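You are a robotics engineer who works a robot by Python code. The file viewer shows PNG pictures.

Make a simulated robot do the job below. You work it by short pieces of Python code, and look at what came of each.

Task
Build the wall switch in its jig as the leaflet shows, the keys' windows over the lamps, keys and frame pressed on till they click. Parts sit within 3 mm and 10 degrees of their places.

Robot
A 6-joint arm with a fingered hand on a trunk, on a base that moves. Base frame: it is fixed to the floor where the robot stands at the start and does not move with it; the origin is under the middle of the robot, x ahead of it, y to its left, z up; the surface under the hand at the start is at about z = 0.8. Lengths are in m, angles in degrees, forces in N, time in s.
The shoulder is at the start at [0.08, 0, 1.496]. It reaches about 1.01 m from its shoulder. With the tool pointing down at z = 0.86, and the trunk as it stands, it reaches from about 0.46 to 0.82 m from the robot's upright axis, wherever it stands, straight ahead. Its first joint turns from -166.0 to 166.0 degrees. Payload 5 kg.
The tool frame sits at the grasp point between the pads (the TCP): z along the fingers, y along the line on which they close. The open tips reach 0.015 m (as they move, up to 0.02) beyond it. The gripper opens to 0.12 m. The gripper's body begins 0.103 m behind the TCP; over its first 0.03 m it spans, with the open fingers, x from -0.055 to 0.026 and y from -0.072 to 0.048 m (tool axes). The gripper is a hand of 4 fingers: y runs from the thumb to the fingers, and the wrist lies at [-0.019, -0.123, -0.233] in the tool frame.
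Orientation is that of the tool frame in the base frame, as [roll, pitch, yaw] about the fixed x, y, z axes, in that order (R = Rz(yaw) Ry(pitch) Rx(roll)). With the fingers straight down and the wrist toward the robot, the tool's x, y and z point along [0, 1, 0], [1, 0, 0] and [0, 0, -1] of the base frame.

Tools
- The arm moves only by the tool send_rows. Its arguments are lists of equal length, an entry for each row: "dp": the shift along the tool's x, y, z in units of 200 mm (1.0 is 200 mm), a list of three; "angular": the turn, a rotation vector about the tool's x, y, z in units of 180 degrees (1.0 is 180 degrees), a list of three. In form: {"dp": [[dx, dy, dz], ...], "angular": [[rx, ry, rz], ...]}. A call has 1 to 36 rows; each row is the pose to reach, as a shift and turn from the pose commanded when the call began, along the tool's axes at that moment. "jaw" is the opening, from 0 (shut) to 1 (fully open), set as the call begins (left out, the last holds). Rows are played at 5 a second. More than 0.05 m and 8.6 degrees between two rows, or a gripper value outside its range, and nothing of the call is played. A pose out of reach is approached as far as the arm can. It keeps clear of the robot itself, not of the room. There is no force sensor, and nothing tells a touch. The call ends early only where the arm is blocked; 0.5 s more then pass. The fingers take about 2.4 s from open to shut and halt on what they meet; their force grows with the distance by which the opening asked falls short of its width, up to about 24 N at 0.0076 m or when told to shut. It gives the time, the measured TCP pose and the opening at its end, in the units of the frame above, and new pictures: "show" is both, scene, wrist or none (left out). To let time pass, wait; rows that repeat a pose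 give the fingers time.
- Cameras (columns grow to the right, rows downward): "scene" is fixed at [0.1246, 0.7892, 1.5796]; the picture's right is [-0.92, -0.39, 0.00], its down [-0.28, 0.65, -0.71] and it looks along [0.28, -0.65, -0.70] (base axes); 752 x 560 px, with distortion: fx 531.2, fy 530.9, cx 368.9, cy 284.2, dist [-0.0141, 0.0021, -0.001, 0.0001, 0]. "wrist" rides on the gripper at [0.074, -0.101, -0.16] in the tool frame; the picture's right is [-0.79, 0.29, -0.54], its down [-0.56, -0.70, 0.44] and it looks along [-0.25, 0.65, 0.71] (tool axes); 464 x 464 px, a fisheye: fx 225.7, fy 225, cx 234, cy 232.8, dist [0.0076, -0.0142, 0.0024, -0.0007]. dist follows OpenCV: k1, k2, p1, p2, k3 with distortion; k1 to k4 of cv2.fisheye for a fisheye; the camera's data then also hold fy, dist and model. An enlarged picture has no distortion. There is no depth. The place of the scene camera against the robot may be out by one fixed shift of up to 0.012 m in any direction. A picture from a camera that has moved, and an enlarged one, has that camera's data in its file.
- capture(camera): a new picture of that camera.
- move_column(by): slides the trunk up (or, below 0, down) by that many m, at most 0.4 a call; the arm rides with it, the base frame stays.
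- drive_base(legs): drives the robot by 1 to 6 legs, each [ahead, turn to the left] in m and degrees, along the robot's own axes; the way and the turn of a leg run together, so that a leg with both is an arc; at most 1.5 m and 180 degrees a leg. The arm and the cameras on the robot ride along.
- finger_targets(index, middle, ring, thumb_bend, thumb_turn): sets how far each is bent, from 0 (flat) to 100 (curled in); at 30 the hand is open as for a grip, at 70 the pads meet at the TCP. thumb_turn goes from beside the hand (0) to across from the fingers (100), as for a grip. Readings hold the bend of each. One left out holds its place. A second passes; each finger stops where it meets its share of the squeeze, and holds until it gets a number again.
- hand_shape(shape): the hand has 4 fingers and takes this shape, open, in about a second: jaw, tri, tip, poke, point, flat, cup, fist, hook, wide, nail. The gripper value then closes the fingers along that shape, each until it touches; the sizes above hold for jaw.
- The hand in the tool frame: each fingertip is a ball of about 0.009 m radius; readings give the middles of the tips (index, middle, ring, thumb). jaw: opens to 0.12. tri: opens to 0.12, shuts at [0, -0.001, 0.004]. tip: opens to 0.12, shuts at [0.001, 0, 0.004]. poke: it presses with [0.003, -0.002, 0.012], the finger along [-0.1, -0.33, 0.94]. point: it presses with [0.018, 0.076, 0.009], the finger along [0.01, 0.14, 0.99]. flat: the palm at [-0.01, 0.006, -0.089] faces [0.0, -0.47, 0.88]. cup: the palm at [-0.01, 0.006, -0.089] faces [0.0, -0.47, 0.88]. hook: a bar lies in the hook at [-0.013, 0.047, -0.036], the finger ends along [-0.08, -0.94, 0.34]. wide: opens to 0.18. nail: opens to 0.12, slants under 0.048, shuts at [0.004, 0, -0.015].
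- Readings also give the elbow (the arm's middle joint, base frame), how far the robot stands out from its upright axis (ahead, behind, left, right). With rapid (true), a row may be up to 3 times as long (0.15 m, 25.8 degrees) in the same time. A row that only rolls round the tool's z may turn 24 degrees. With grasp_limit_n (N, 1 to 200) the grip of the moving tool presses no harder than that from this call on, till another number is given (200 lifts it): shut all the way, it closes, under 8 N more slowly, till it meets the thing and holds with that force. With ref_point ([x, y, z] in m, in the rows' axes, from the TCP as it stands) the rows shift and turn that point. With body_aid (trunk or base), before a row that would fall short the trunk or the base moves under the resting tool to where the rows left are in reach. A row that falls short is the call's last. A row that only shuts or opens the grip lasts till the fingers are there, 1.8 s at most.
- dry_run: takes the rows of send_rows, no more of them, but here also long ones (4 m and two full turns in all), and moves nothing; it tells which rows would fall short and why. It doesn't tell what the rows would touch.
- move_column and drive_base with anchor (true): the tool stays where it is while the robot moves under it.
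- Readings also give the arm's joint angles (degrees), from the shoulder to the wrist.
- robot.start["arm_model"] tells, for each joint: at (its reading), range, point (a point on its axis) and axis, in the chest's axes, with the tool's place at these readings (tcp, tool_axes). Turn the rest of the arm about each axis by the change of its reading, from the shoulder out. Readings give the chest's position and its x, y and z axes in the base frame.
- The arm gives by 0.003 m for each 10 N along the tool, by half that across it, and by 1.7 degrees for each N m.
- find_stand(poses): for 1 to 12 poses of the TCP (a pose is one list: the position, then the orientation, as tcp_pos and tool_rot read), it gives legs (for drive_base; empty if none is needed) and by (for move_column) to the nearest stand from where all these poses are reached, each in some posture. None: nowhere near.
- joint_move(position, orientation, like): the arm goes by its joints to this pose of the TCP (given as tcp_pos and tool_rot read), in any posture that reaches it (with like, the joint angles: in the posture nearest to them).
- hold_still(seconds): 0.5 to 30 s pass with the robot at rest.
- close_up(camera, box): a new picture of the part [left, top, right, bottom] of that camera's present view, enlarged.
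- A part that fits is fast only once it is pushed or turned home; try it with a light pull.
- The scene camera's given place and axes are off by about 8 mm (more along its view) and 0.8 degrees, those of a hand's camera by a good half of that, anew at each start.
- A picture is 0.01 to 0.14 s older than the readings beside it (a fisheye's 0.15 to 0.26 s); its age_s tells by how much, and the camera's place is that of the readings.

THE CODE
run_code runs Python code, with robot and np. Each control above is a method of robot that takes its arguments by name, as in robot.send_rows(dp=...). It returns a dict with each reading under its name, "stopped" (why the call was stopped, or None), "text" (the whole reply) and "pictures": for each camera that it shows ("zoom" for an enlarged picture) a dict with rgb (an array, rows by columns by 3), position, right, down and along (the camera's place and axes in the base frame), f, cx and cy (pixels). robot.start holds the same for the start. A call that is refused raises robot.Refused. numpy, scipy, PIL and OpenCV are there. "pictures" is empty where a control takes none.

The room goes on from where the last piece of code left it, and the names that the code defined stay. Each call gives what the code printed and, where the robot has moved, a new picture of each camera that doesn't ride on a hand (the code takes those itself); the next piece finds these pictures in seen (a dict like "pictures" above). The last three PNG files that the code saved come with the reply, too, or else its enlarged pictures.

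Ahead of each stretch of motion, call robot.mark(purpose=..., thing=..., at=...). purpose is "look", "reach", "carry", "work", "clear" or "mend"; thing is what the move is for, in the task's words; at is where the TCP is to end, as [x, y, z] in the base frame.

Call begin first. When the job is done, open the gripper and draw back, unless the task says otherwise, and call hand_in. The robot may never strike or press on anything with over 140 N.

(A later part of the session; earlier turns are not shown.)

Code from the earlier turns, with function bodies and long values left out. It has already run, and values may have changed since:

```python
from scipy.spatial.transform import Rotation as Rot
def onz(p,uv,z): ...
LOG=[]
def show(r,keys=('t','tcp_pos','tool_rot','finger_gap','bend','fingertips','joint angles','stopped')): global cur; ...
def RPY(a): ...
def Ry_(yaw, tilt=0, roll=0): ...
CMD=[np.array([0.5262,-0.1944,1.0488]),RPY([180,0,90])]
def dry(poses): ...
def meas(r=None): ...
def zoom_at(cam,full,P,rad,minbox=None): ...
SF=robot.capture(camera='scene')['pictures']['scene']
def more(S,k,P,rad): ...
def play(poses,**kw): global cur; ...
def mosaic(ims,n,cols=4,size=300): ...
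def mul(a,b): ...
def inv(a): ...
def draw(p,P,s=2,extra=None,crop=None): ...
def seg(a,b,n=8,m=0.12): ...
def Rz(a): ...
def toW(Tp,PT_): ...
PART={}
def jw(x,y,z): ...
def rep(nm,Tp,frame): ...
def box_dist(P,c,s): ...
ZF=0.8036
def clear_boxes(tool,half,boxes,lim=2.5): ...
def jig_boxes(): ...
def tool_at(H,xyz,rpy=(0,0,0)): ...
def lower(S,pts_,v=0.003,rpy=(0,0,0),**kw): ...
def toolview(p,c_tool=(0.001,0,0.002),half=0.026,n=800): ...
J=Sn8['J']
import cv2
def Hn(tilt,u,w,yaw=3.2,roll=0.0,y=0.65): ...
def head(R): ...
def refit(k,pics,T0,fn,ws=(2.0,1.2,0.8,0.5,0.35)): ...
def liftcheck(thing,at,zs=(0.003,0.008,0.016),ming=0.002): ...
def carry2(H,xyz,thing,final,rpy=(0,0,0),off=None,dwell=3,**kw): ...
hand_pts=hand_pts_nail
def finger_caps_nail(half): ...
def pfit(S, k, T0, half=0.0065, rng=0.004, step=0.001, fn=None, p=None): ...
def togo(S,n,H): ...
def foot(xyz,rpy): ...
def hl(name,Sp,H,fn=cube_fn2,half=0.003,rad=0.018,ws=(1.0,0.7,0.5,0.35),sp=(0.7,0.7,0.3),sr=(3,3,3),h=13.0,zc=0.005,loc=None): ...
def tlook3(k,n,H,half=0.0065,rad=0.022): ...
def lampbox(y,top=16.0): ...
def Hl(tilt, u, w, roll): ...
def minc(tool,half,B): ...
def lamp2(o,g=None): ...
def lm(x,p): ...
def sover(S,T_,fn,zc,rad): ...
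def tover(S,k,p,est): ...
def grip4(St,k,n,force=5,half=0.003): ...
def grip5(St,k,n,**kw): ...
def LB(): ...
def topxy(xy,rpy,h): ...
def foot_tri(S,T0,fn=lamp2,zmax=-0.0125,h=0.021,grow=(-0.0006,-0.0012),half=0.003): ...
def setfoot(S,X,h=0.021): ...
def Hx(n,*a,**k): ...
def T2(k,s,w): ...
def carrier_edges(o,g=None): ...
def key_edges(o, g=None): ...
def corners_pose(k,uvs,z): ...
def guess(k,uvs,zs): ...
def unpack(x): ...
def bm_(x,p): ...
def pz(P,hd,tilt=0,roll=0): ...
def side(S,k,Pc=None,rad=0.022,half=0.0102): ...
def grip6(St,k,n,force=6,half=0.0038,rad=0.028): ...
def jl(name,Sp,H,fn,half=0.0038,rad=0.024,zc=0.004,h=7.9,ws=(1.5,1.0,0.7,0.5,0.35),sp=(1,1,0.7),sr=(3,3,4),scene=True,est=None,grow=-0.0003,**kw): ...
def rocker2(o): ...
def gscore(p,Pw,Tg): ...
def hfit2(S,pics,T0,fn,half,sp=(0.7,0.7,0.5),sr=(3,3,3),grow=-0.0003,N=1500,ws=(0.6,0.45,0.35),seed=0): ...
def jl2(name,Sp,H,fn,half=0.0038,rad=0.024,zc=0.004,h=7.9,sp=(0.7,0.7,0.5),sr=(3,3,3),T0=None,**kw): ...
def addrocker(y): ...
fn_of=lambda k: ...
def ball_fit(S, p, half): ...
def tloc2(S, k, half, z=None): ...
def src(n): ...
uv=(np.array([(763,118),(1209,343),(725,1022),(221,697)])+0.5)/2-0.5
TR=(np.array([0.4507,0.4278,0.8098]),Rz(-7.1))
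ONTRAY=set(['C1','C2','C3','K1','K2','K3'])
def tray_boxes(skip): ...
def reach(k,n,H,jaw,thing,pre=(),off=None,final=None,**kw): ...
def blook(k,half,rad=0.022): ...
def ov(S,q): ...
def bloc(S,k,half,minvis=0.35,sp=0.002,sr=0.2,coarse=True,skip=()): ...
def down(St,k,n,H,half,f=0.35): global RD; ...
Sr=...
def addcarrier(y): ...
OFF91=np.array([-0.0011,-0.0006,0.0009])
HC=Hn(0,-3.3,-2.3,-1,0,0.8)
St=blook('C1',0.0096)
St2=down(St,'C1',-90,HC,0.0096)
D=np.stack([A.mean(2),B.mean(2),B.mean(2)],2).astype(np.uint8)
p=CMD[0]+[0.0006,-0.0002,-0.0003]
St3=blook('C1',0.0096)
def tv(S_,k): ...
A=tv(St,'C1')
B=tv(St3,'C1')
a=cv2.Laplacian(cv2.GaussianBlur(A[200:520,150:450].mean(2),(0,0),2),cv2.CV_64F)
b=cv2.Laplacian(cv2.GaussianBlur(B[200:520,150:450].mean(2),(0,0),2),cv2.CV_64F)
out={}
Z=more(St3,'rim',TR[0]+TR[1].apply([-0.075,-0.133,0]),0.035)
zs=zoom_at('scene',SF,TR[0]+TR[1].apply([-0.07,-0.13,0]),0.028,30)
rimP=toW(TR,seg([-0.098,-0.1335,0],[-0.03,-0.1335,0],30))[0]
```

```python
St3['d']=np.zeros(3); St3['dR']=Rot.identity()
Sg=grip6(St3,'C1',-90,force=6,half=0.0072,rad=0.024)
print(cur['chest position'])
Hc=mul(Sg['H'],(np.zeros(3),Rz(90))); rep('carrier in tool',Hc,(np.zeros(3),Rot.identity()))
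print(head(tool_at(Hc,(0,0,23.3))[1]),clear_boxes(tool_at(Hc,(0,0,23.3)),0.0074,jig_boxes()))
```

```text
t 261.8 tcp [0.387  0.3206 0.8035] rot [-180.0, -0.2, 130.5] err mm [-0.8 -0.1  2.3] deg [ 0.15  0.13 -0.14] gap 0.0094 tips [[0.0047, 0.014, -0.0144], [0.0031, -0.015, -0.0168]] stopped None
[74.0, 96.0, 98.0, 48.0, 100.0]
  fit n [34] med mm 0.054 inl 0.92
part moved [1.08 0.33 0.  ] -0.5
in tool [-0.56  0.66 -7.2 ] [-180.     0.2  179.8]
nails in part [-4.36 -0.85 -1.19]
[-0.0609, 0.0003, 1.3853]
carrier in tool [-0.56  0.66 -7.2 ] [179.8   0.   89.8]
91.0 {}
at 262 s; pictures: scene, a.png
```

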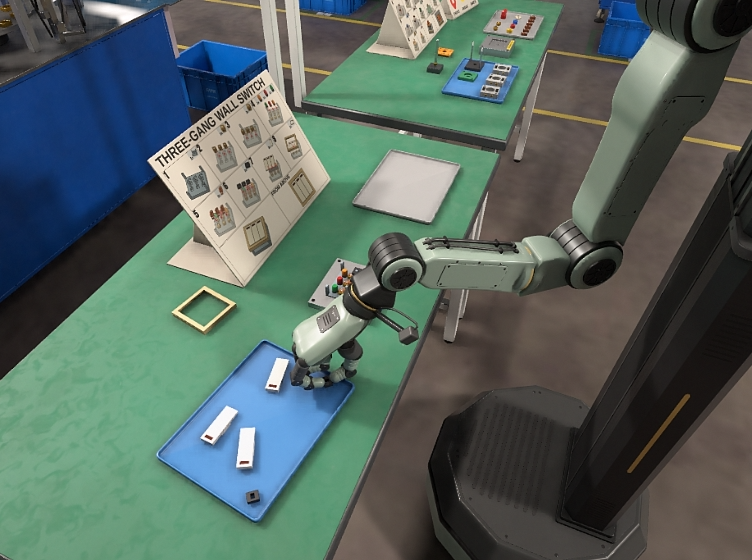

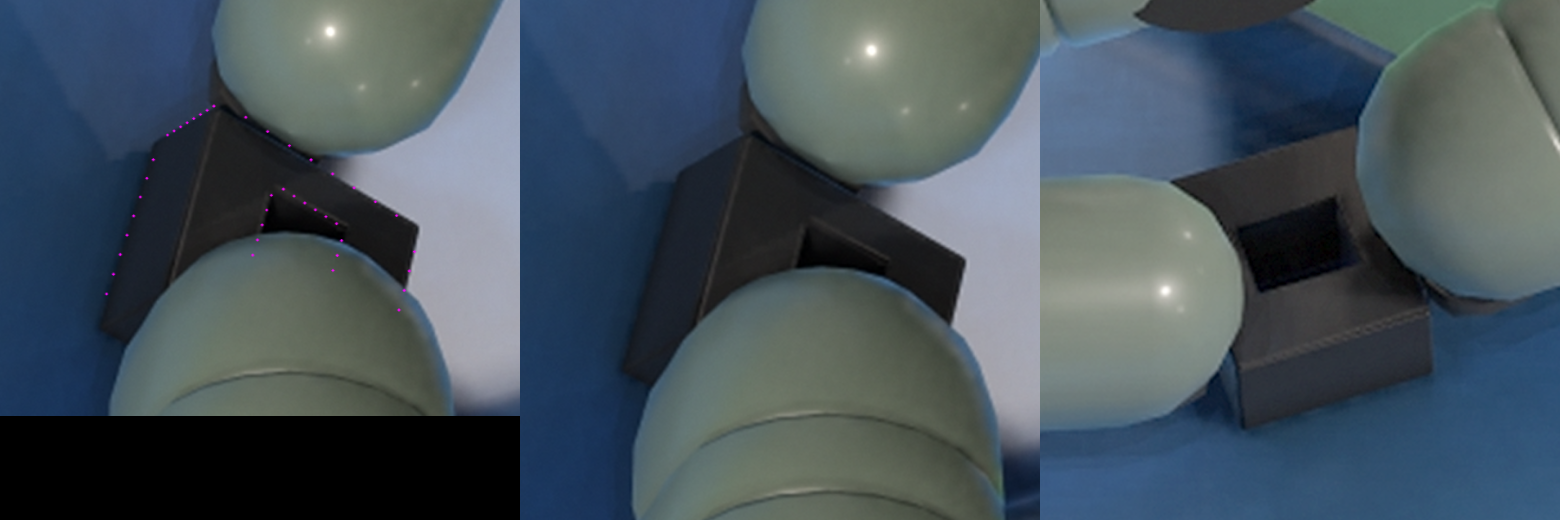

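```python
Hc=(np.array([0.0005,-0.0006,-0.0092]),Hc[1]*Rz(2))
ok=liftcheck('carrier',tool_at(Hc,(0,0,23.3))[0]-OFF91); print(ok)
if ok:
    carry2(Hc,(0,0,35.5),'carrier',(0,0,23.3),off=OFF91,up0=0.02,up1=0.02)
    Sa=jl2('hover C1',Sr,Hc,carrier_edges,half=0.0072,rad=0.022,zc=0.004,h=7.8)
```

```text
t 262.9 tcp [0.388  0.321  0.8179] rot [-180.0, -0.2, 130.4] err mm [0.2 0.3 0.7] deg [ 0.15  0.13 -0.24] gap 0.009 tips [[0.0047, 0.014, -0.0144], [0.0031, -0.015, -0.0168]] stopped None
True
17 rows
t 266.4 tcp [0.4379 0.0993 0.8423] rot [-179.7, -0.3, 89.1] err mm [-0.9 -0.   1.3] deg [0.12 0.28 0.05] gap 0.009 tips [[0.0047, 0.014, -0.0144], [0.0031, -0.015, -0.0168]] stopped None
  fit n [79, 18, 230, 57, 104, 100] med mm 0.042 inl 0.95
  vs cmd [-1.14 -0.2   1.39] [-0.12  0.28  0.07] vs read [-0.82 -0.11  0.06] [-0.24 -0.02  0.02]
  base in jig [0.24 0.06 0.14] [-0. -0.  0.]
nails at [ 0.58  3.71 32.7 ]
  fit n [32, 46] med mm 0.048 inl 0.88
part [ 0.19  0.24 35.33] [ 1.3  1.2 -1.1]
in tool [ 0.32 -0.48 -8.63] [-178.7   -0.9   89.1]
bottom [ 0.02  0.42 27.54]
at 266 s; pictures: scene, a.png
```

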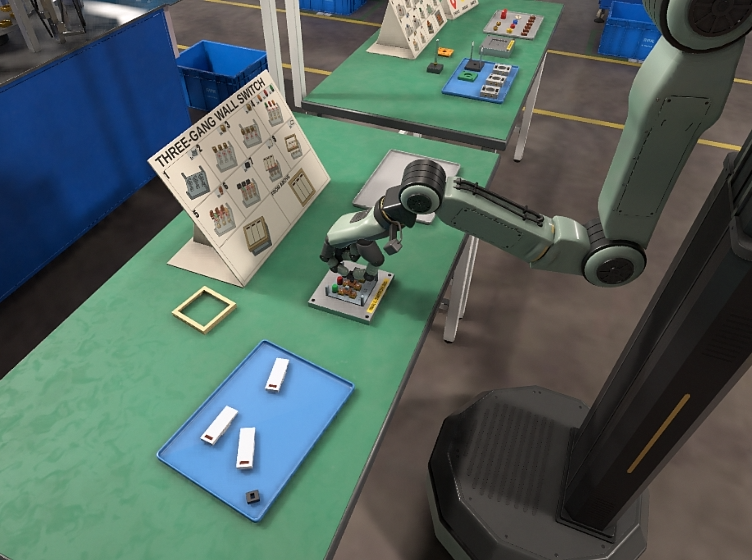

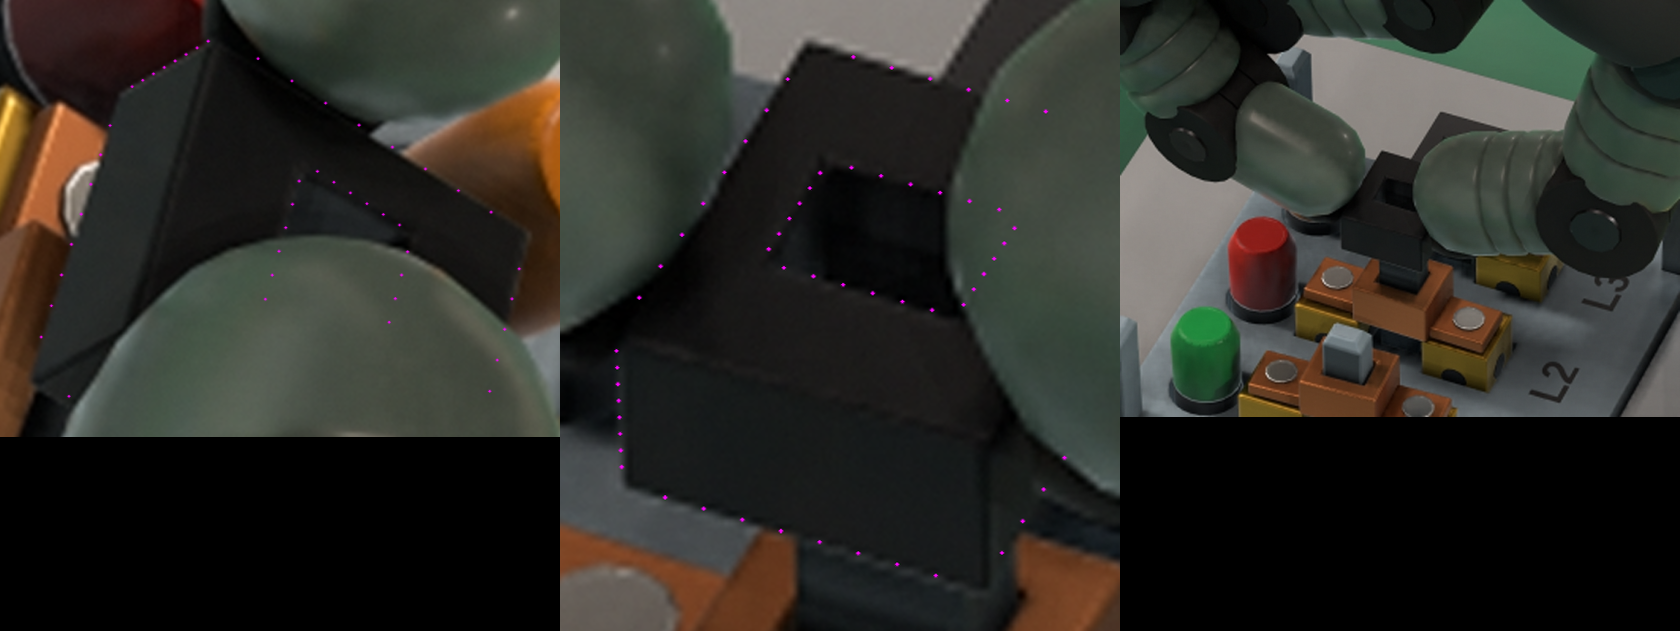

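```python
r=lower(Sa,[(0,-0.1,32.5),(0,-0.1,29.5),(0,-0.1,23.9)],v=0.004,rpy=(0.6,0.6,-0.3))
print(cur['chest position'])
Sb=jl2('down C1',Sa,Sa['H'],carrier_edges,half=0.0072,rad=0.022,zc=0.004,h=7.8)
```

```text
t 267.8 tcp [0.4389 0.0997 0.831 ] rot [179.5, 0.5, 89.6] err mm [0.2 0.8 1.4] deg [ 0.03  0.15 -0.29] gap 0.009 tips [[0.0047, 0.014, -0.0144], [0.0031, -0.015, -0.0168]] stopped None
[-0.0609, 0.0003, 1.3853]
  fit n [77, 18, 218, 54, 104, 95] med mm 0.043 inl 0.92
  vs cmd [-0.73 -0.2   0.94] [-0.05  0.15 -0.25] vs read [-0.73 -0.48 -0.42] [-0.13  0.01  0.05]
  base in jig [0.28 0.05 0.06] [-0.   0.   0.1]
nails at [ 0.75  3.33 20.86]
  fit n [34, 42] med mm 0.061 inl 0.89
part [ 0.12 -0.03 23.96] [0.  0.5 1.6]
in tool [ 0.39 -0.71 -9.07] [-179.4   -1.    86.9]
bottom [ 0.06 -0.03 16.16]
at 268 s; pictures: scene, a.png
```

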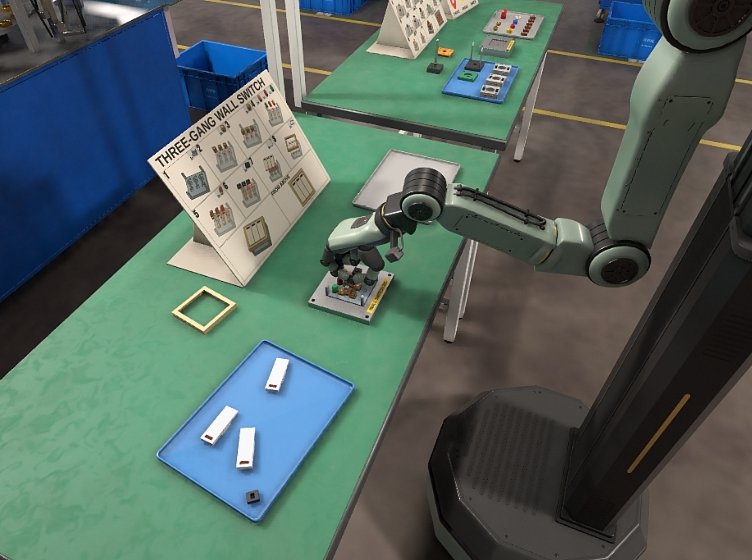

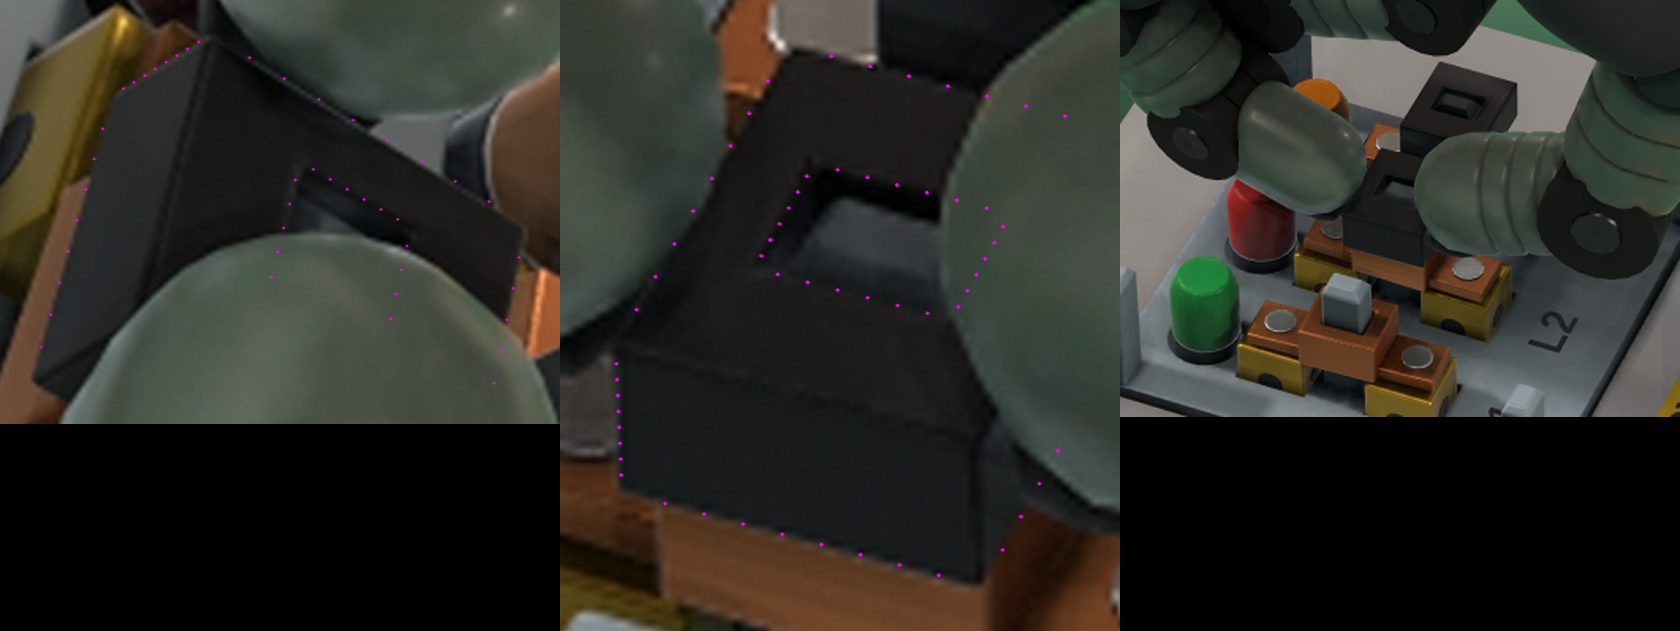

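```python
robot.mark(purpose='clear',thing='carrier',at=CMD[0].round(4).tolist())
r=play([(CMD[0],CMD[1])],jaw=0.115)
Sr=jl2('released C1',Sb,Sb['H'],carrier_edges,half=0.0096,rad=0.022,zc=0.004,h=7.8,T0=(jw(0,0,23.5),J[1]),sp=(0.4,0.4,0.7))
addcarrier(0)
zt=zoom_at('scene',SF,(0.44,0.44,0.806),0.19)
for k in ['C3','K1','K2','K3']:
    z=zoom_at('scene',SF,PART[k][0],0.045 if k[0]=='K' else 0.03,30); print(k,end=' '); T_=refit(k,[z],PART[k],fn_of(k))
Q=onz(zt,uv,0.8108); print(Q.mean(0)); TR=(np.r_[Q.mean(0)[:2],0.8108],Rz(-7.1))
def tray_boxes(skip):
    B={'floor':(TR,(0,0,ZF-TR[0][2]),(0.3,0.3,0.01))}
    for nm,c,s in(('rimx+',(0.0985,0,0),(0.005,0.27,0.01)),('rimx-',(-0.0985,0,0),(0.005,0.27,0.01)),('rimy+',(0,0.1335,0),(0.2,0.005,0.01)),('rimy-',(0,-0.1335,0),(0.2,0.005,0.01))): B[nm]=(TR,c,s)
    for k in ONTRAY-{skip}:
        if k[0]=='C': B[k]=(PART[k],(0,0,0),(0.0147,0.0176,0.008))
        else: B[k]=(PART[k],(0,0,0.0071),(0.0677,0.023,0.0115))
    return B
for tilt,u,yy,roll,yaw in ((4,-3,0.65,-2,0),(4,-3,0.65,-3,0),(0,-3,0.65,-2,0),(0,-3,0.65,-3,0),(0,-3,0.65,-2,-6),(0,-3,0.65,-2,6),(0,-3,1.5,-2,0),(0,-3,0.65,-3,10),(0,-3,0.65,-3,-10)):
    H=Hn(tilt,u,-2.3,yaw,roll,yy); tool=mul((PART['C3'][0],PART['C3'][1]*Rz(-90)),inv(H))
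    print(tilt,u,yy,roll,yaw,head(tool[1]),clear_boxes(tool,0.0096,tray_boxes('C3'),lim=4), clear_boxes(tool_at(Hx(-90,tilt,u,-2.6,0,roll,yy),(0,24,23.9)),0.0096,jig_boxes()))
```

```text
t 268.9 tcp [0.4389 0.0997 0.8308] rot [179.5, 0.5, 89.6] err mm [0.2 0.8 1.2] deg [ 0.03  0.15 -0.29] gap 0.0134 tips [[0.0059, 0.0167, -0.0141], [0.003, -0.0172, -0.0173]] stopped None
  fit n [85, 21, 223, 57, 103, 99] med mm 0.046 inl 0.92
  vs cmd [-0.75 -0.21  0.87] [-0.02  0.14 -0.25] vs read [-0.81 -0.46 -0.28] [-0.1   0.    0.04]
  base in jig [0.3  0.05 0.07] [-0.   0.   0.1]
nails at [ 0.71  3.32 20.8 ]
  fit n [39, 51] med mm 0.048 inl 0.91
part [ 0.04 -0.02 23.9 ] [-0.1  0.9  0.1]
in tool [ 0.41 -0.75 -9.07] [-179.5   -1.4   88.3]
bottom [-0.08 -0.04 16.1 ]
C3   fit n [65] med mm 0.043 inl 0.89
moved mm [ 0.03 -0.03] deg -0.0
K1   fit n [94] med mm 0.031 inl 0.97
moved mm [-0.02  0.04] deg 0.0
K2   fit n [95] med mm 0.02 inl 0.98
moved mm [0.05 0.01] deg 0.1
K3   fit n [88] med mm 0.033 inl 0.93
moved mm [ 0.04 -0.06] deg 0.0
[0.4502 0.4282 0.8108]
4 -3 0.65 -2 0 220.1 {'rimx-': (0.4, 'idx2'), 'rimy+': (0.5, 'idisc'), 'K3': (1.0, 'tdisc'), 'floor': (3.7, 'inail')} {'post3': (1.9, 'idisc')}
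4 -3 0.65 -3 0 220.0 {'rimx-': (1.0, 'idx2'), 'rimy+': (1.1, 'idisc'), 'K3': (0.2, 'tdisc'), 'floor': (3.9, 'inail')} {'post3': (2.4, 'idisc')}
0 -3 0.65 -2 0 220.2 {'rimx-': (0.4, 'idx2'), 'rimy+': (0.7, 'idx2'), 'K3': (1.0, 'tdisc')} {'post3': (1.3, 'idisc')}
0 -3 0.65 -3 0 220.2 {'rimx-': (1.0, 'idx2'), 'rimy+': (1.3, 'idx2'), 'K3': (0.2, 'tdisc')} {'post3': (1.9, 'idisc')}
0 -3 0.65 -2 -6 214.2 {'rimx-': (0.6, 'idx2'), 'rimy+': (0.4, 'idx2'), 'K3': (0.9, 'thb2')} {'post3': (1.3, 'idisc')}
0 -3 0.65 -2 6 226.2 {'rimx-': (0.4, 'idx2'), 'rimy+': (1.1, 'idisc'), 'K3': (1.0, 'tdisc')} {'post3': (1.3, 'idisc')}
0 -3 1.5 -2 0 220.2 {'rimx-': (0.4, 'idx2'), 'rimy+': (0.6, 'idx2'), 'K3': (1.3, 'tdisc')} {'post3': (1.0, 'idisc')}
0 -3 0.65 -3 10 230.2 {'rimx-': (0.8, 'idx'), 'rimy+': (1.7, 'idisc'), 'K3': (0.2, 'tdisc')} {'post3': (1.9, 'idisc')}
0 -3 0.65 -3 -10 210.2 {'rimx-': (1.5, 'idx2'), 'rimy+': (1.0, 'idx2'), 'K3': (-0.0, 'thb2')} {'post3': (1.9, 'idisc')}
at 269 s; pictures: scene, a.png
```

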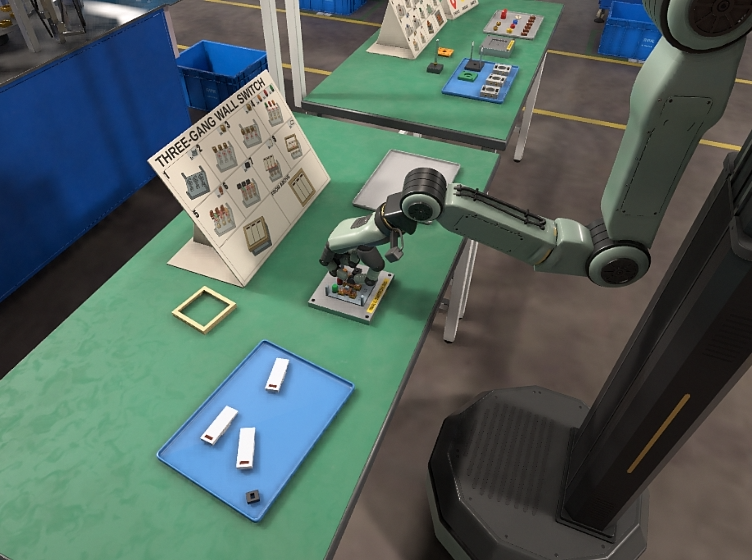

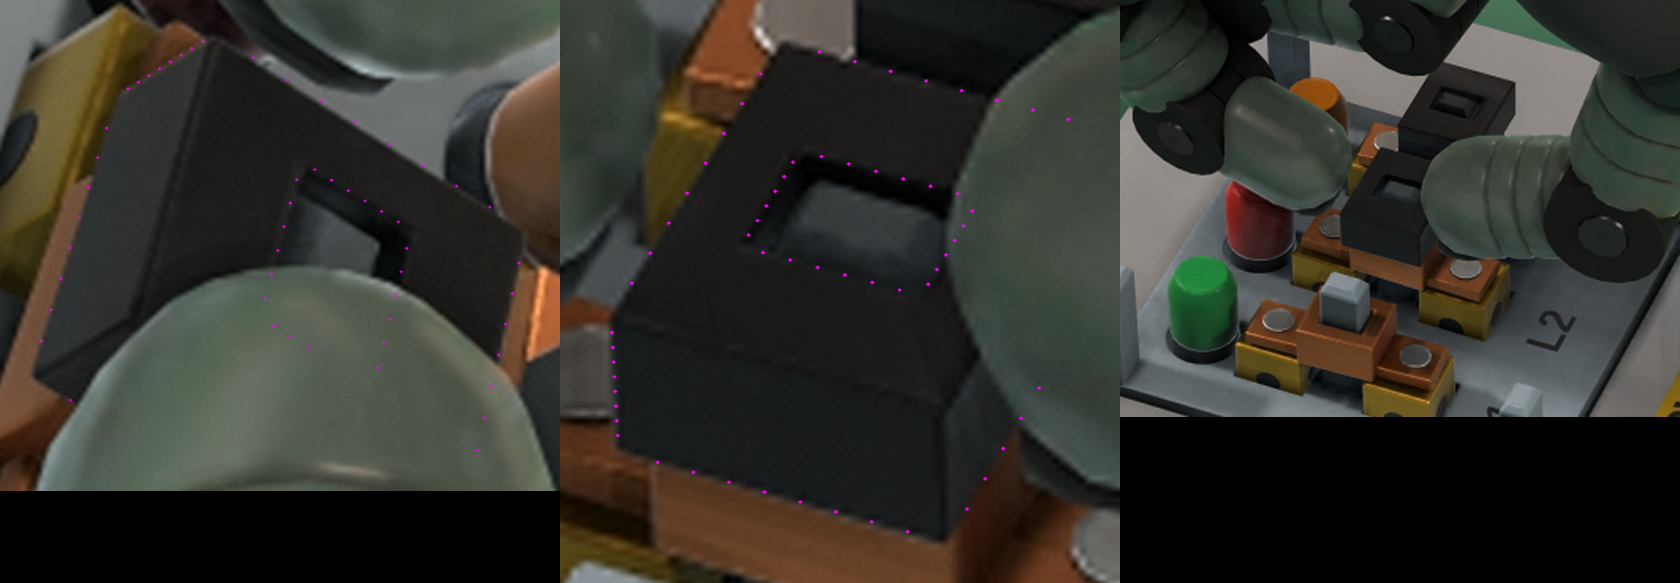

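```python
HC=Hn(2,-3,-2.2,-1,-2.3,1.0); OFFB=np.array([-0.0020,-0.0009,0.0012]); RD=np.array([-0.0022,-0.0012,-0.0008])
r=reach('C3',-90,Hn(2,-3,4.0,-1,-2.3,1.0),None,'carrier',final=HC,off=OFFB,up0=0.025,up1=0.025,v0=0.008)
print(r['joint angles'],r['chest position'])
St=blook('C3',0.0096); bloc(St,'C3',0.0096)
St['P']=pfit(St,'C3',PART['C3'],0.0096,rng=0.002); togo(St,-90,HC)
mosaic(bloc.ims+[pfit.im,side(St,'C3',half=0.0096),St['full']['rgb']],'a.png',4,480)
```

```text
26 rows
t 274.3 tcp [0.3974 0.5448 0.8134] rot [177.3, -2.1, -140.9] err mm [ 1.4 -1.9  5.1] deg [ 0.25  0.33 -0.15] gap 0.0146 tips [[0.0037, 0.0166, -0.0137], [0.003, -0.0172, -0.0173]] stopped None
[-43.7, 58.9, 0.0, 8.1, 42.3, -71.2, -100.4] [-0.0602, 0.0006, 1.3845]
coarse [-1.5  0.   0. ] ['C3', 'K1', 'K2', 'K3']
  fit n [24, 8, 84, 67] med mm 0.061 inl 0.87
  est [0.3929 0.5449 0.813 ] vs cmd [-3.09 -1.75  4.75] [-0.08  0.25 -0.31] vs est0 [-0.45  0.14  0.66]
  est-read [-4.15 -1.06 -0.14] [-0.26 -0.08 -0.14]
  fit n [26] med mm 0.031 inl 0.93
part moved [-0.03 -0.09  0.  ] -1.0
to go mm [ 1.09  0.77 -9.75] deg [ 0.08 -0.25 -0.68] nails in part [-4.3   1.04  7.56]
at 274 s; pictures: scene, a.png
```

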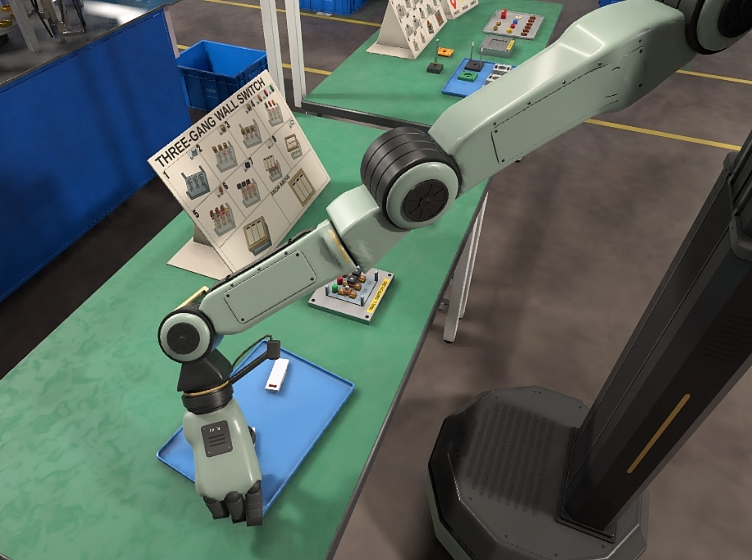

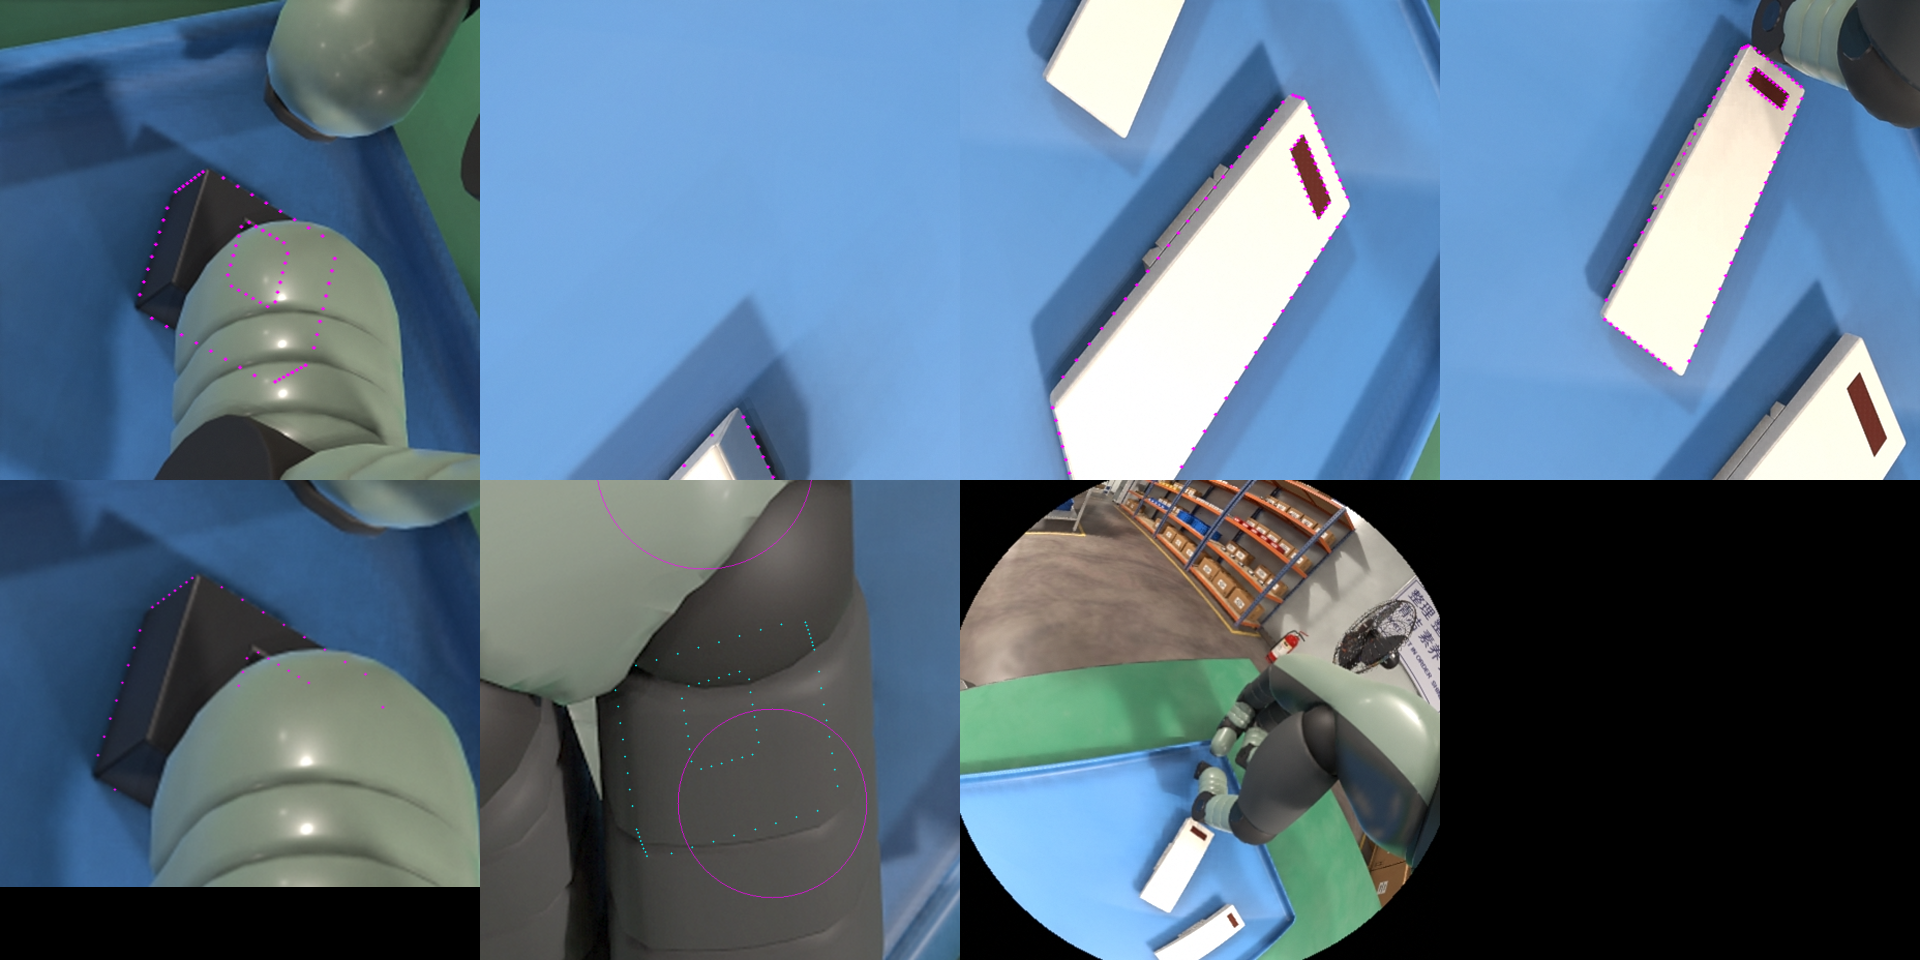

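```python
print(cur['text'])
d=St['d']
print(dry([(CMD[0]+d*[1,1,f],CMD[1]) for f in(0.3,0.6,1.0)]))
for j in robot.start['arm_model']['joints'] if 'joints' in robot.start['arm_model'] else [robot.start['arm_model']]: print(j)
```

```text
t: 274.3
tcp_pos: [0.3974, 0.5448, 0.8134]
tool_rot: [177.3, -2.1, -140.9]
finger_gap: 0.0146
shape: nail
bend: [73.0, 93.0, 95.0, 48.0, 100.0]
fingertips: [[0.0037, 0.0166, -0.0137], [-0.0106, -0.0035, -0.0556], [-0.0325, -0.0086, -0.0645], [0.003, -0.0172, -0.0173]]
joint angles: [-43.7, 58.9, 0.0, 8.1, 42.3, -71.2, -100.4]
elbow: [0.2874, 0.2549, 1.2112]
out of reach, approached as far as the arm can: row 24 (row 24: the arm is stretched; short by 0.003 m and 0.0 degrees)
joints allow a turn about the tool's z of: [0.0, 0.0]
trunk travel left (down, up): [-0.665, 0.175]
robot x, y, heading: [-0.0598, 0.0016, 0.3]
stands out: [0.624, 0.296, 0.613, 0.338]
chest position: [-0.0602, 0.0006, 1.3845]
chest axes: [[1.0, -0.0003, -0.0002], [0.0003, 1.0, -0.0002], [0.0002, 0.0002, 1.0]]
would fall short: row 2, 3 (row 2: the arm is stretched; short by 0.004 m and 0.0 degrees; the last pose is in reach with the trunk moved by -0.15 m; with body_aid the robot looks for a place from which the rows are in reach)
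fingertips at the last pose, as now bent (base frame): [[0.384, 0.557, 0.818], [0.411, 0.55, 0.859], [0.431, 0.56, 0.868], [0.406, 0.531, 0.82]]
{'at': [33.45, 8.44, 0.0, 120.51, 19.48, -96.41, -25.56], 'range': [[-164.0, 164.0], [-66.0, 124.0], [0.0, 0.0], [2.0, 147.0], [-164.0, 164.0], [-115.0, 115.0], [-172.0, 172.0]], 'point': [[0.0799, 0.0001, 0.1051], [0.0799, 0.0001, 0.0001], [0.0949, -0.0098, -0.1207], [0.1617, -0.054, -0.3969], [0.2526, -0.114, -0.3587], [0.4026, -0.2131, -0.2133], [0.4447, -0.2131, -0.2693]], 'axis': [[0.0001, -0.0001, -1.0], [-0.5512, -0.8344, 0.0], [0.0, 0.0, 0.0], [-0.5512, -0.8344, 0.0], [0.6488, -0.4286, 0.6287], [-0.3447, -0.9022, -0.2593], [0.6017, -0.0004, -0.7987]], 'slides': [False, False, False, False, False, False, False], 'tcp': [0.5255, -0.1937, -0.4464], 'tool_axes': [[0.0001, 1.0, -0.0004], [1.0, -0.0001, -0.0001], [-0.0001, -0.0004, -1.0]]}
at 274 s; pictures: scene
```

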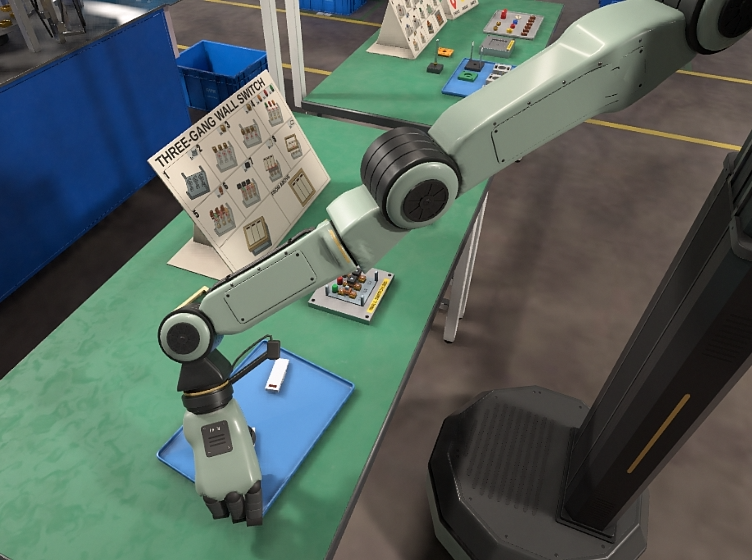

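```python
def wd(p,R,dz=0): return np.linalg.norm(np.array(p)+R.apply([-0.019,-0.123,-0.233])-np.array([0.0195,0.0005,1.385+dz]))
print('now',wd(*meas()))
Ps={'C3':(PART['C3'][0]-[0,0,0.008],Ry_(220,2,-2)),'K1':(PART['K1'][0],Ry_(193)),'K2':(PART['K2'][0],Ry_(177)),'K3':(PART['K3'][0],Ry_(208)),'FR170':((0.68,0.261,0.805),Ry_(170)),'FR80':((0.68,0.261,0.805),Ry_(80)),'jig91':(jw(0,-24,20),Ry_(91)),'jig91hi':(jw(0,-24,80),Ry_(91)),'jig181':(jw(0,0,20),Ry_(181))}
for k,(p,R) in Ps.items(): print(k,[round(wd(p,R,dz),3) for dz in(0,-0.04,-0.06,-0.08,-0.12)])
print('elbow 121 at',wd(np.array([0.4389,0.0757,0.8303]),RPY([177.4,-5.2,88.9])))
```

```text
now 0.750059168378816
C3 [np.float64(0.753), np.float64(0.735), np.float64(0.727), np.float64(0.719), np.float64(0.705)]
K1 [np.float64(0.645), np.float64(0.624), np.float64(0.615), np.float64(0.606), np.float64(0.589)]
K2 [np.float64(0.694), np.float64(0.676), np.float64(0.667), np.float64(0.658), np.float64(0.644)]
K3 [np.float64(0.717), np.float64(0.698), np.float64(0.69), np.float64(0.682), np.float64(0.667)]
FR170 [np.float64(0.756), np.float64(0.739), np.float64(0.731), np.float64(0.723), np.float64(0.709)]
FR80 [np.float64(0.691), np.float64(0.671), np.float64(0.663), np.float64(0.654), np.float64(0.639)]
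jig91 [np.float64(0.436), np.float64(0.408), np.float64(0.395), np.float64(0.382), np.float64(0.359)]
jig91hi [np.float64(0.395), np.float64(0.37), np.float64(0.359), np.float64(0.348), np.float64(0.33)]
jig181 [np.float64(0.541), np.float64(0.519), np.float64(0.509), np.float64(0.499), np.float64(0.481)]
elbow 121 at 0.43798672302068375
at 274 s; pictures: none, as the robot has not moved
```

```python
robot.mark(purpose='reach',thing='carrier',at=(meas()[0]+St['d']).round(4).tolist())
r=robot.move_column(by=-0.05,anchor=True); show(r,('t','tcp_pos','tool_rot','joint angles','chest position','stopped')); print(r['text'][-400:])
old=(CMD[0].copy(),CMD[1])
CMD[0]=meas()[0]-[0,0,0.0015]
RD=St['est'][0]-St['read'][0]
St=blook('C3',0.0096); bloc(St,'C3',0.0096,skip=('K1',))
St['P']=pfit(St,'C3',PART['C3'],0.0096,rng=0.002); togo(St,-90,HC)
print(dry([(CMD[0],CMD[1])]))
print((meas()[0]+meas()[1].apply(np.array(r['fingertips']))).round(4))
mosaic(bloc.ims+[pfit.im],'a.png',4,480)
```

```text
{'t': 275.2, 'tcp_pos': [0.397, 0.5446, 0.8131], 'tool_rot': [177.3, -2.1, -140.9], 'joint angles': [-43.7, 62.0, 0.0, 2.2, 43.0, -69.1, -102.4], 'chest position': [-0.0587, 0.0001, 1.3787], 'stopped': None}
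oint angles: [-43.7, 62.0, 0.0, 2.2, 43.0, -69.1, -102.4]
elbow: [0.293, 0.2594, 1.2207]
out of reach, approached as far as the arm can: row 1
trunk travel left (down, up): [-0.658, 0.182]
robot x, y, heading: [-0.0598, 0.0016, 0.3]
stands out: [0.623, 0.296, 0.613, 0.338]
chest position: [-0.0587, 0.0001, 1.3787]
chest axes: [[1.0, -0.0003, -0.0001], [0.0003, 1.0, -0.0002], [0.0001, 0.0002, 1.0]]
coarse [0.5 0.  0. ] ['C3', 'K2', 'K3']
  fit n [26, 84, 71] med mm 0.051 inl 0.81
  est [0.3929 0.5449 0.8125] vs cmd [-4.12  0.33  0.89] [ 0.1   0.09 -0.29] vs est0 [-0.12  0.2  -0.21]
  est-read [-3.78 -0.86 -0.35] [-0.05 -0.26 -0.15]
  fit n [25] med mm 0.027 inl 0.93
part moved [ 0.01 -0.09  0.  ] -0.7
to go mm [ 1.13  0.76 -9.23] deg [-0.1  -0.09 -0.36] nails in part [-4.35  1.1   7.03]
every row is in reach
fingertips at the last pose, as now bent (base frame): [[0.384, 0.557, 0.828], [0.411, 0.55, 0.868], [0.431, 0.559, 0.877], [0.406, 0.531, 0.829]]
[[0.3845 0.555  0.8277]
 [0.4107 0.5478 0.868 ]
 [0.4314 0.5575 0.8759]
 [0.4065 0.5291 0.8297]]
at 275 s; pictures: scene, a.png
```

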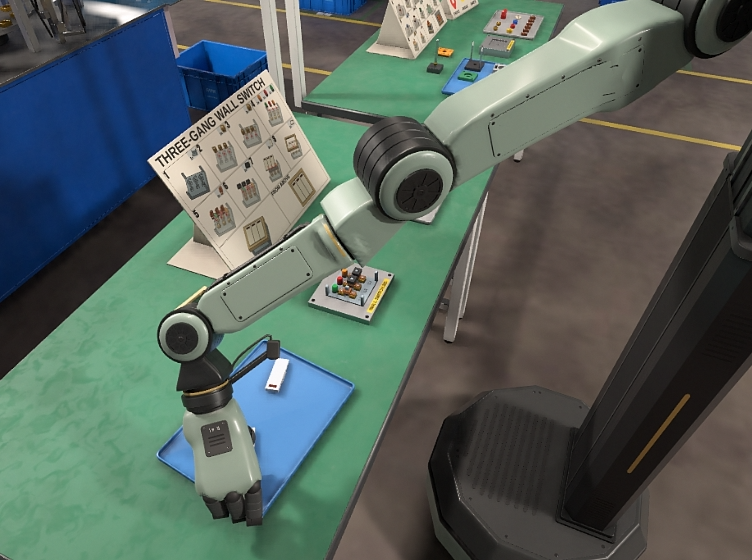

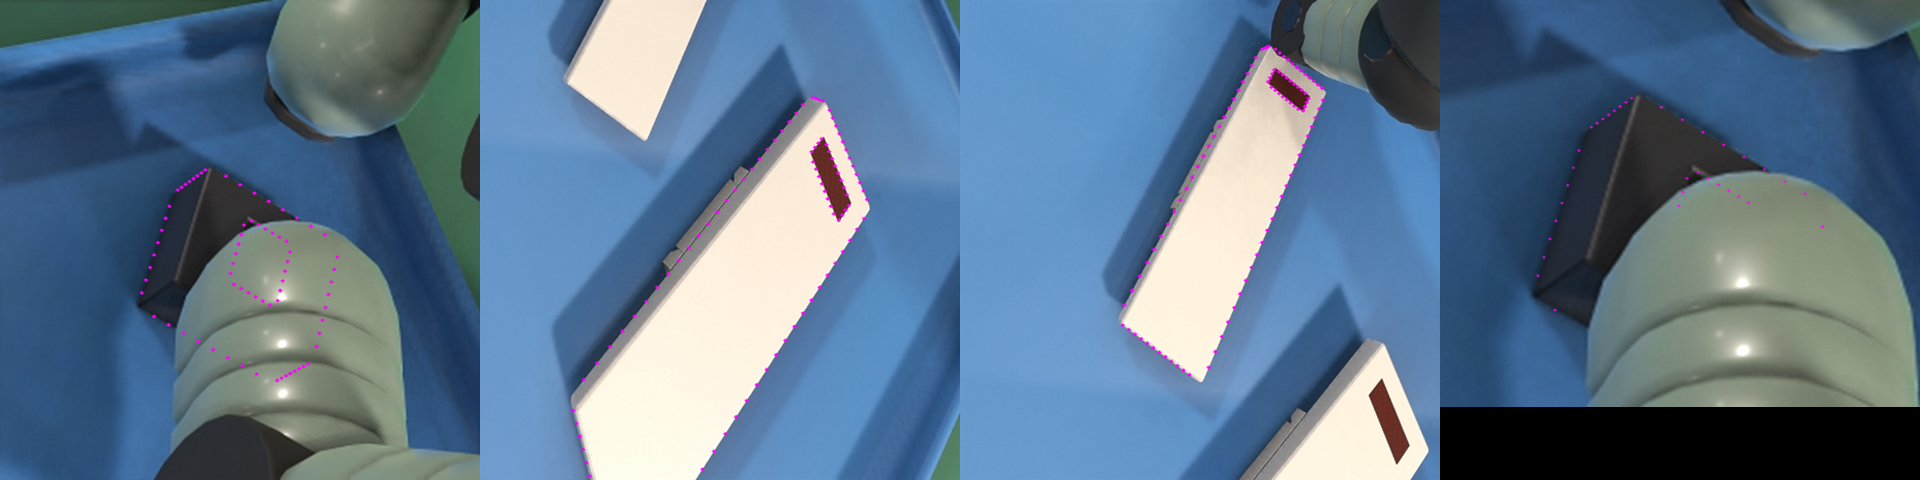

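```python
AM=robot.start['arm_model']
def fk(q):
    T_=(np.zeros(3),Rot.identity())
    for i in range(7):
        ax=np.array(AM['axis'][i]); 
        if np.linalg.norm(ax)<0.5: continue
        R=Rot.from_rotvec(ax/np.linalg.norm(ax)*np.radians(q[i]-AM['at'][i])); p=np.array(AM['point'][i]); T_=mul(T_,(p-R.apply(p),R))
    return mul(T_,(np.array(AM['tcp']),Rot.from_matrix(np.array(AM['tool_axes']).T)))
q=np.array(cur['joint angles']); T_=fk(q); print(T_[0]+cur['chest position'],T_[1].as_euler('xyz',degrees=True))
for e in (2,5,8,11,14,17,20,25,30,40):
    q2=q.copy(); q2[3]=e; T_=fk(q2); print(e,round(np.linalg.norm(T_[0]+T_[1].apply([-0.019,-0.123,-0.233])-[0.0799,0,0]),4),end='; ')
print()
p0,R0=CMD
for nm,ds in {'down':[(0.0003,0.0002,-0.003),(0.0007,0.0005,-0.006),(0.0011,0.0008,-0.0092)],'up':[(0,0,0.003),(0,0,0.008),(0,0,0.016),(0,0,0.03)],'up1':[(0,0,0.02)],'in':[(-0.005,-0.005,0.01),(-0.02,-0.02,0.03),(-0.04,-0.04,0.04)]}.items():
    print(nm,dry([(p0+d_,R0) for d_ in ds]))
```

```text
[0.3978 0.5468 0.8125] [ 177.4429   -2.0524 -140.9215]
2 0.7478; 5 0.7492; 8 0.7502; 11 0.7506; 14 0.7505; 17 0.7499; 20 0.7488; 25 0.7458; 30 0.7415; 40 0.7285; 
down would fall short: row 3 (row 3: the arm is stretched; short by 0.003 m and 0.0 degrees; the last pose is in reach with the trunk moved by -0.15 m; with body_aid the robot looks for a place from which the rows are in reach)
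fingertips at the last pose, as now bent (base frame): [[0.385, 0.558, 0.819], [0.412, 0.55, 0.859], [0.433, 0.56, 0.868], [0.407, 0.532, 0.82]]
up would fall short: row 3, 4 (row 3: joint 3 at its end (1 is at the shoulder); short by 0.009 m and 0.0 degrees; another posture of the arm reaches the last pose; with body_aid the robot looks for a place from which the rows are in reach)
fingertips at the last pose, as now bent (base frame): [[0.384, 0.557, 0.858], [0.411, 0.55, 0.898], [0.432, 0.559, 0.907], [0.406, 0.531, 0.859]]
up1 would fall short: row 1 (row 1: joint 3 at its end (1 is at the shoulder); short by 0.016 m and 0.0 degrees; another posture of the arm reaches the last pose; with body_aid the robot looks for a place from which the rows are in reach)
fingertips at the last pose, as now bent (base frame): [[0.384, 0.557, 0.848], [0.411, 0.549, 0.888], [0.432, 0.559, 0.897], [0.406, 0.531, 0.849]]
in would fall short: row 1, 2, 3 (row 1: joint 3 at its end (1 is at the shoulder); short by 0.012 m and 0.0 degrees; another posture of the arm reaches the last pose; with body_aid the robot looks for a place from which the rows are in reach)
fingertips at the last pose, as now bent (base frame): [[0.344, 0.517, 0.868], [0.371, 0.51, 0.908], [0.392, 0.519, 0.917], [0.366, 0.491, 0.869]]
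at 275 s; pictures: scene
```

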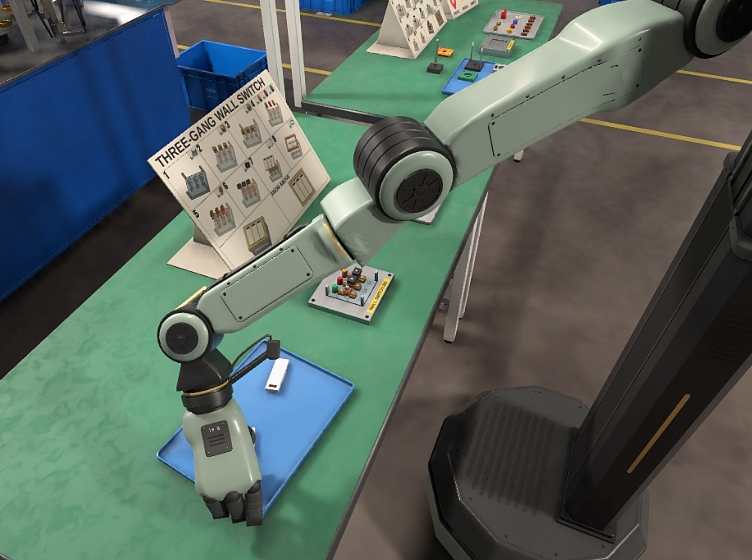

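```python
from scipy.optimize import least_squares
q0=np.array(cur['joint angles']); T0_=fk(q0); dlt=np.array([0.0011,0.0008,0.003])
def ik(Tt,qs):
    idx=[0,1,3,4,5,6]
    def f(x):
        q=qs.copy(); q[idx]=x; T_=fk(q); return np.r_[(T_[0]-Tt[0])*1000,np.degrees((T_[1]*Tt[1].inv()).as_rotvec())*5]
    s=least_squares(f,qs[idx]); q=qs.copy(); q[idx]=s.x; return q,s.cost
qs=q0.copy(); qs[3]=25; qs[1]=50
q1,c=ik((T0_[0]+dlt,T0_[1]),qs); print(q1.round(1),c)
for t in np.linspace(0,1,6):
    T_=fk(q0+(q1-q0)*t); print(((T_[0]-T0_[0])*1000).round(1),np.degrees((T_[1]*T0_[1].inv()).as_rotvec()).round(2))
pt=(meas()[0]+dlt).round(4); rt=list(cur['tool_rot'])
robot.mark(purpose='mend',thing='carrier',at=pt.tolist())
r=robot.joint_move(position=pt.tolist(),orientation=rt,like=q1.round(1).tolist()); show(r,('t','tcp_pos','tool_rot','joint angles','chest position','stopped'))
CMD[0]=pt.copy(); CMD[1]=RPY(rt)
```

```text
[-43.7  53.3   0.   21.9  40.8 -77.3 -94.7] 5.9098098272161e-23
[0. 0. 0.] [0. 0. 0.]
[1.1 1.5 0. ] [0.08 0.05 0.02]
[1.8 2.4 0.3] [0.12 0.08 0.03]
[2.  2.5 0.9] [0.12 0.08 0.03]
[1.8 2.  1.8] [0.08 0.06 0.02]
[1.1 0.8 3. ] [0. 0. 0.]
{'t': 276.7, 'tcp_pos': [0.3995, 0.5453, 0.8156], 'tool_rot': [177.3, -2.1, -140.9], 'joint angles': [-43.5, 52.9, 0.0, 22.7, 40.7, -77.8, -94.6], 'chest position': [-0.0587, 0.0, 1.3784], 'stopped': None}
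at 277 s; pictures: scene
```

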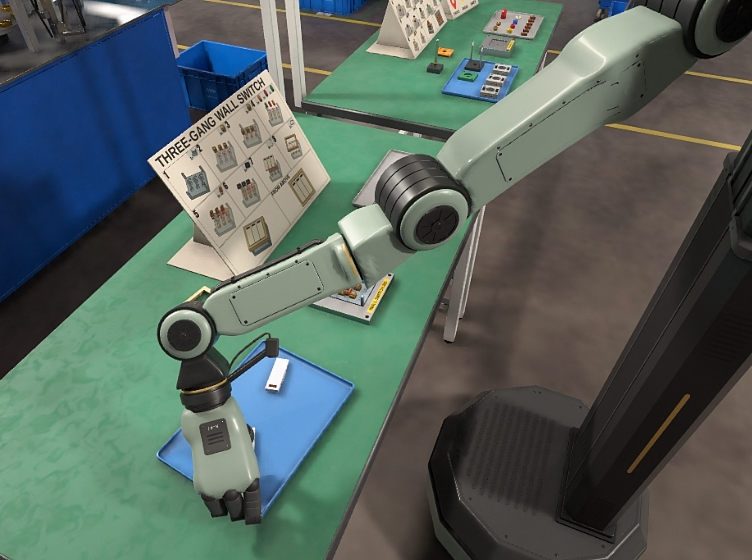

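```python
r=robot.move_column(by=-0.05,anchor=True); show(r,('t','tcp_pos','tool_rot','joint angles','chest position','stopped')); print([l for l in r['text'].split('\n') if 'reach' in l])
St=blook('C3',0.0096); bloc(St,'C3',0.0096,skip=('K1',))
St['P']=pfit(St,'C3',PART['C3'],0.0096,rng=0.002); togo(St,-90,HC)
print(dry([(CMD[0]+St['d'],CMD[1])]))
mosaic(bloc.ims+[pfit.im],'a.png',4,480)
```

```text
{'t': 278.1, 'tcp_pos': [0.3997, 0.5455, 0.8156], 'tool_rot': [177.4, -2.1, -140.9], 'joint angles': [-43.5, 48.1, 0.0, 40.7, 39.6, -87.9, -86.0], 'chest position': [-0.0597, -0.0008, 1.331], 'stopped': None}
[]
coarse [ 0. -1.  0.] ['C3', 'K2', 'K3']
  fit n [31, 86, 72] med mm 0.054 inl 0.85
  est [0.395  0.5444 0.8159] vs cmd [-3.09 -0.98 -0.21] [-0.04 -0.32 -0.09] vs est0 [-0.45  0.07  0.14]
  est-read [-4.6  -1.99 -0.  ] [ 0.   -0.28 -0.09]
  fit n [32] med mm 0.032 inl 0.91
part moved [-0.01 -0.11  0.  ] -0.8
to go mm [ -1.02   1.24 -12.63] deg [-0.2  -0.01 -0.52] nails in part [-3.01 -0.65 10.42]
every row is in reach
fingertips at the last pose, as now bent (base frame): [[0.384, 0.557, 0.818], [0.411, 0.55, 0.859], [0.432, 0.56, 0.868], [0.406, 0.531, 0.82]]
at 278 s; pictures: scene, a.png
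```

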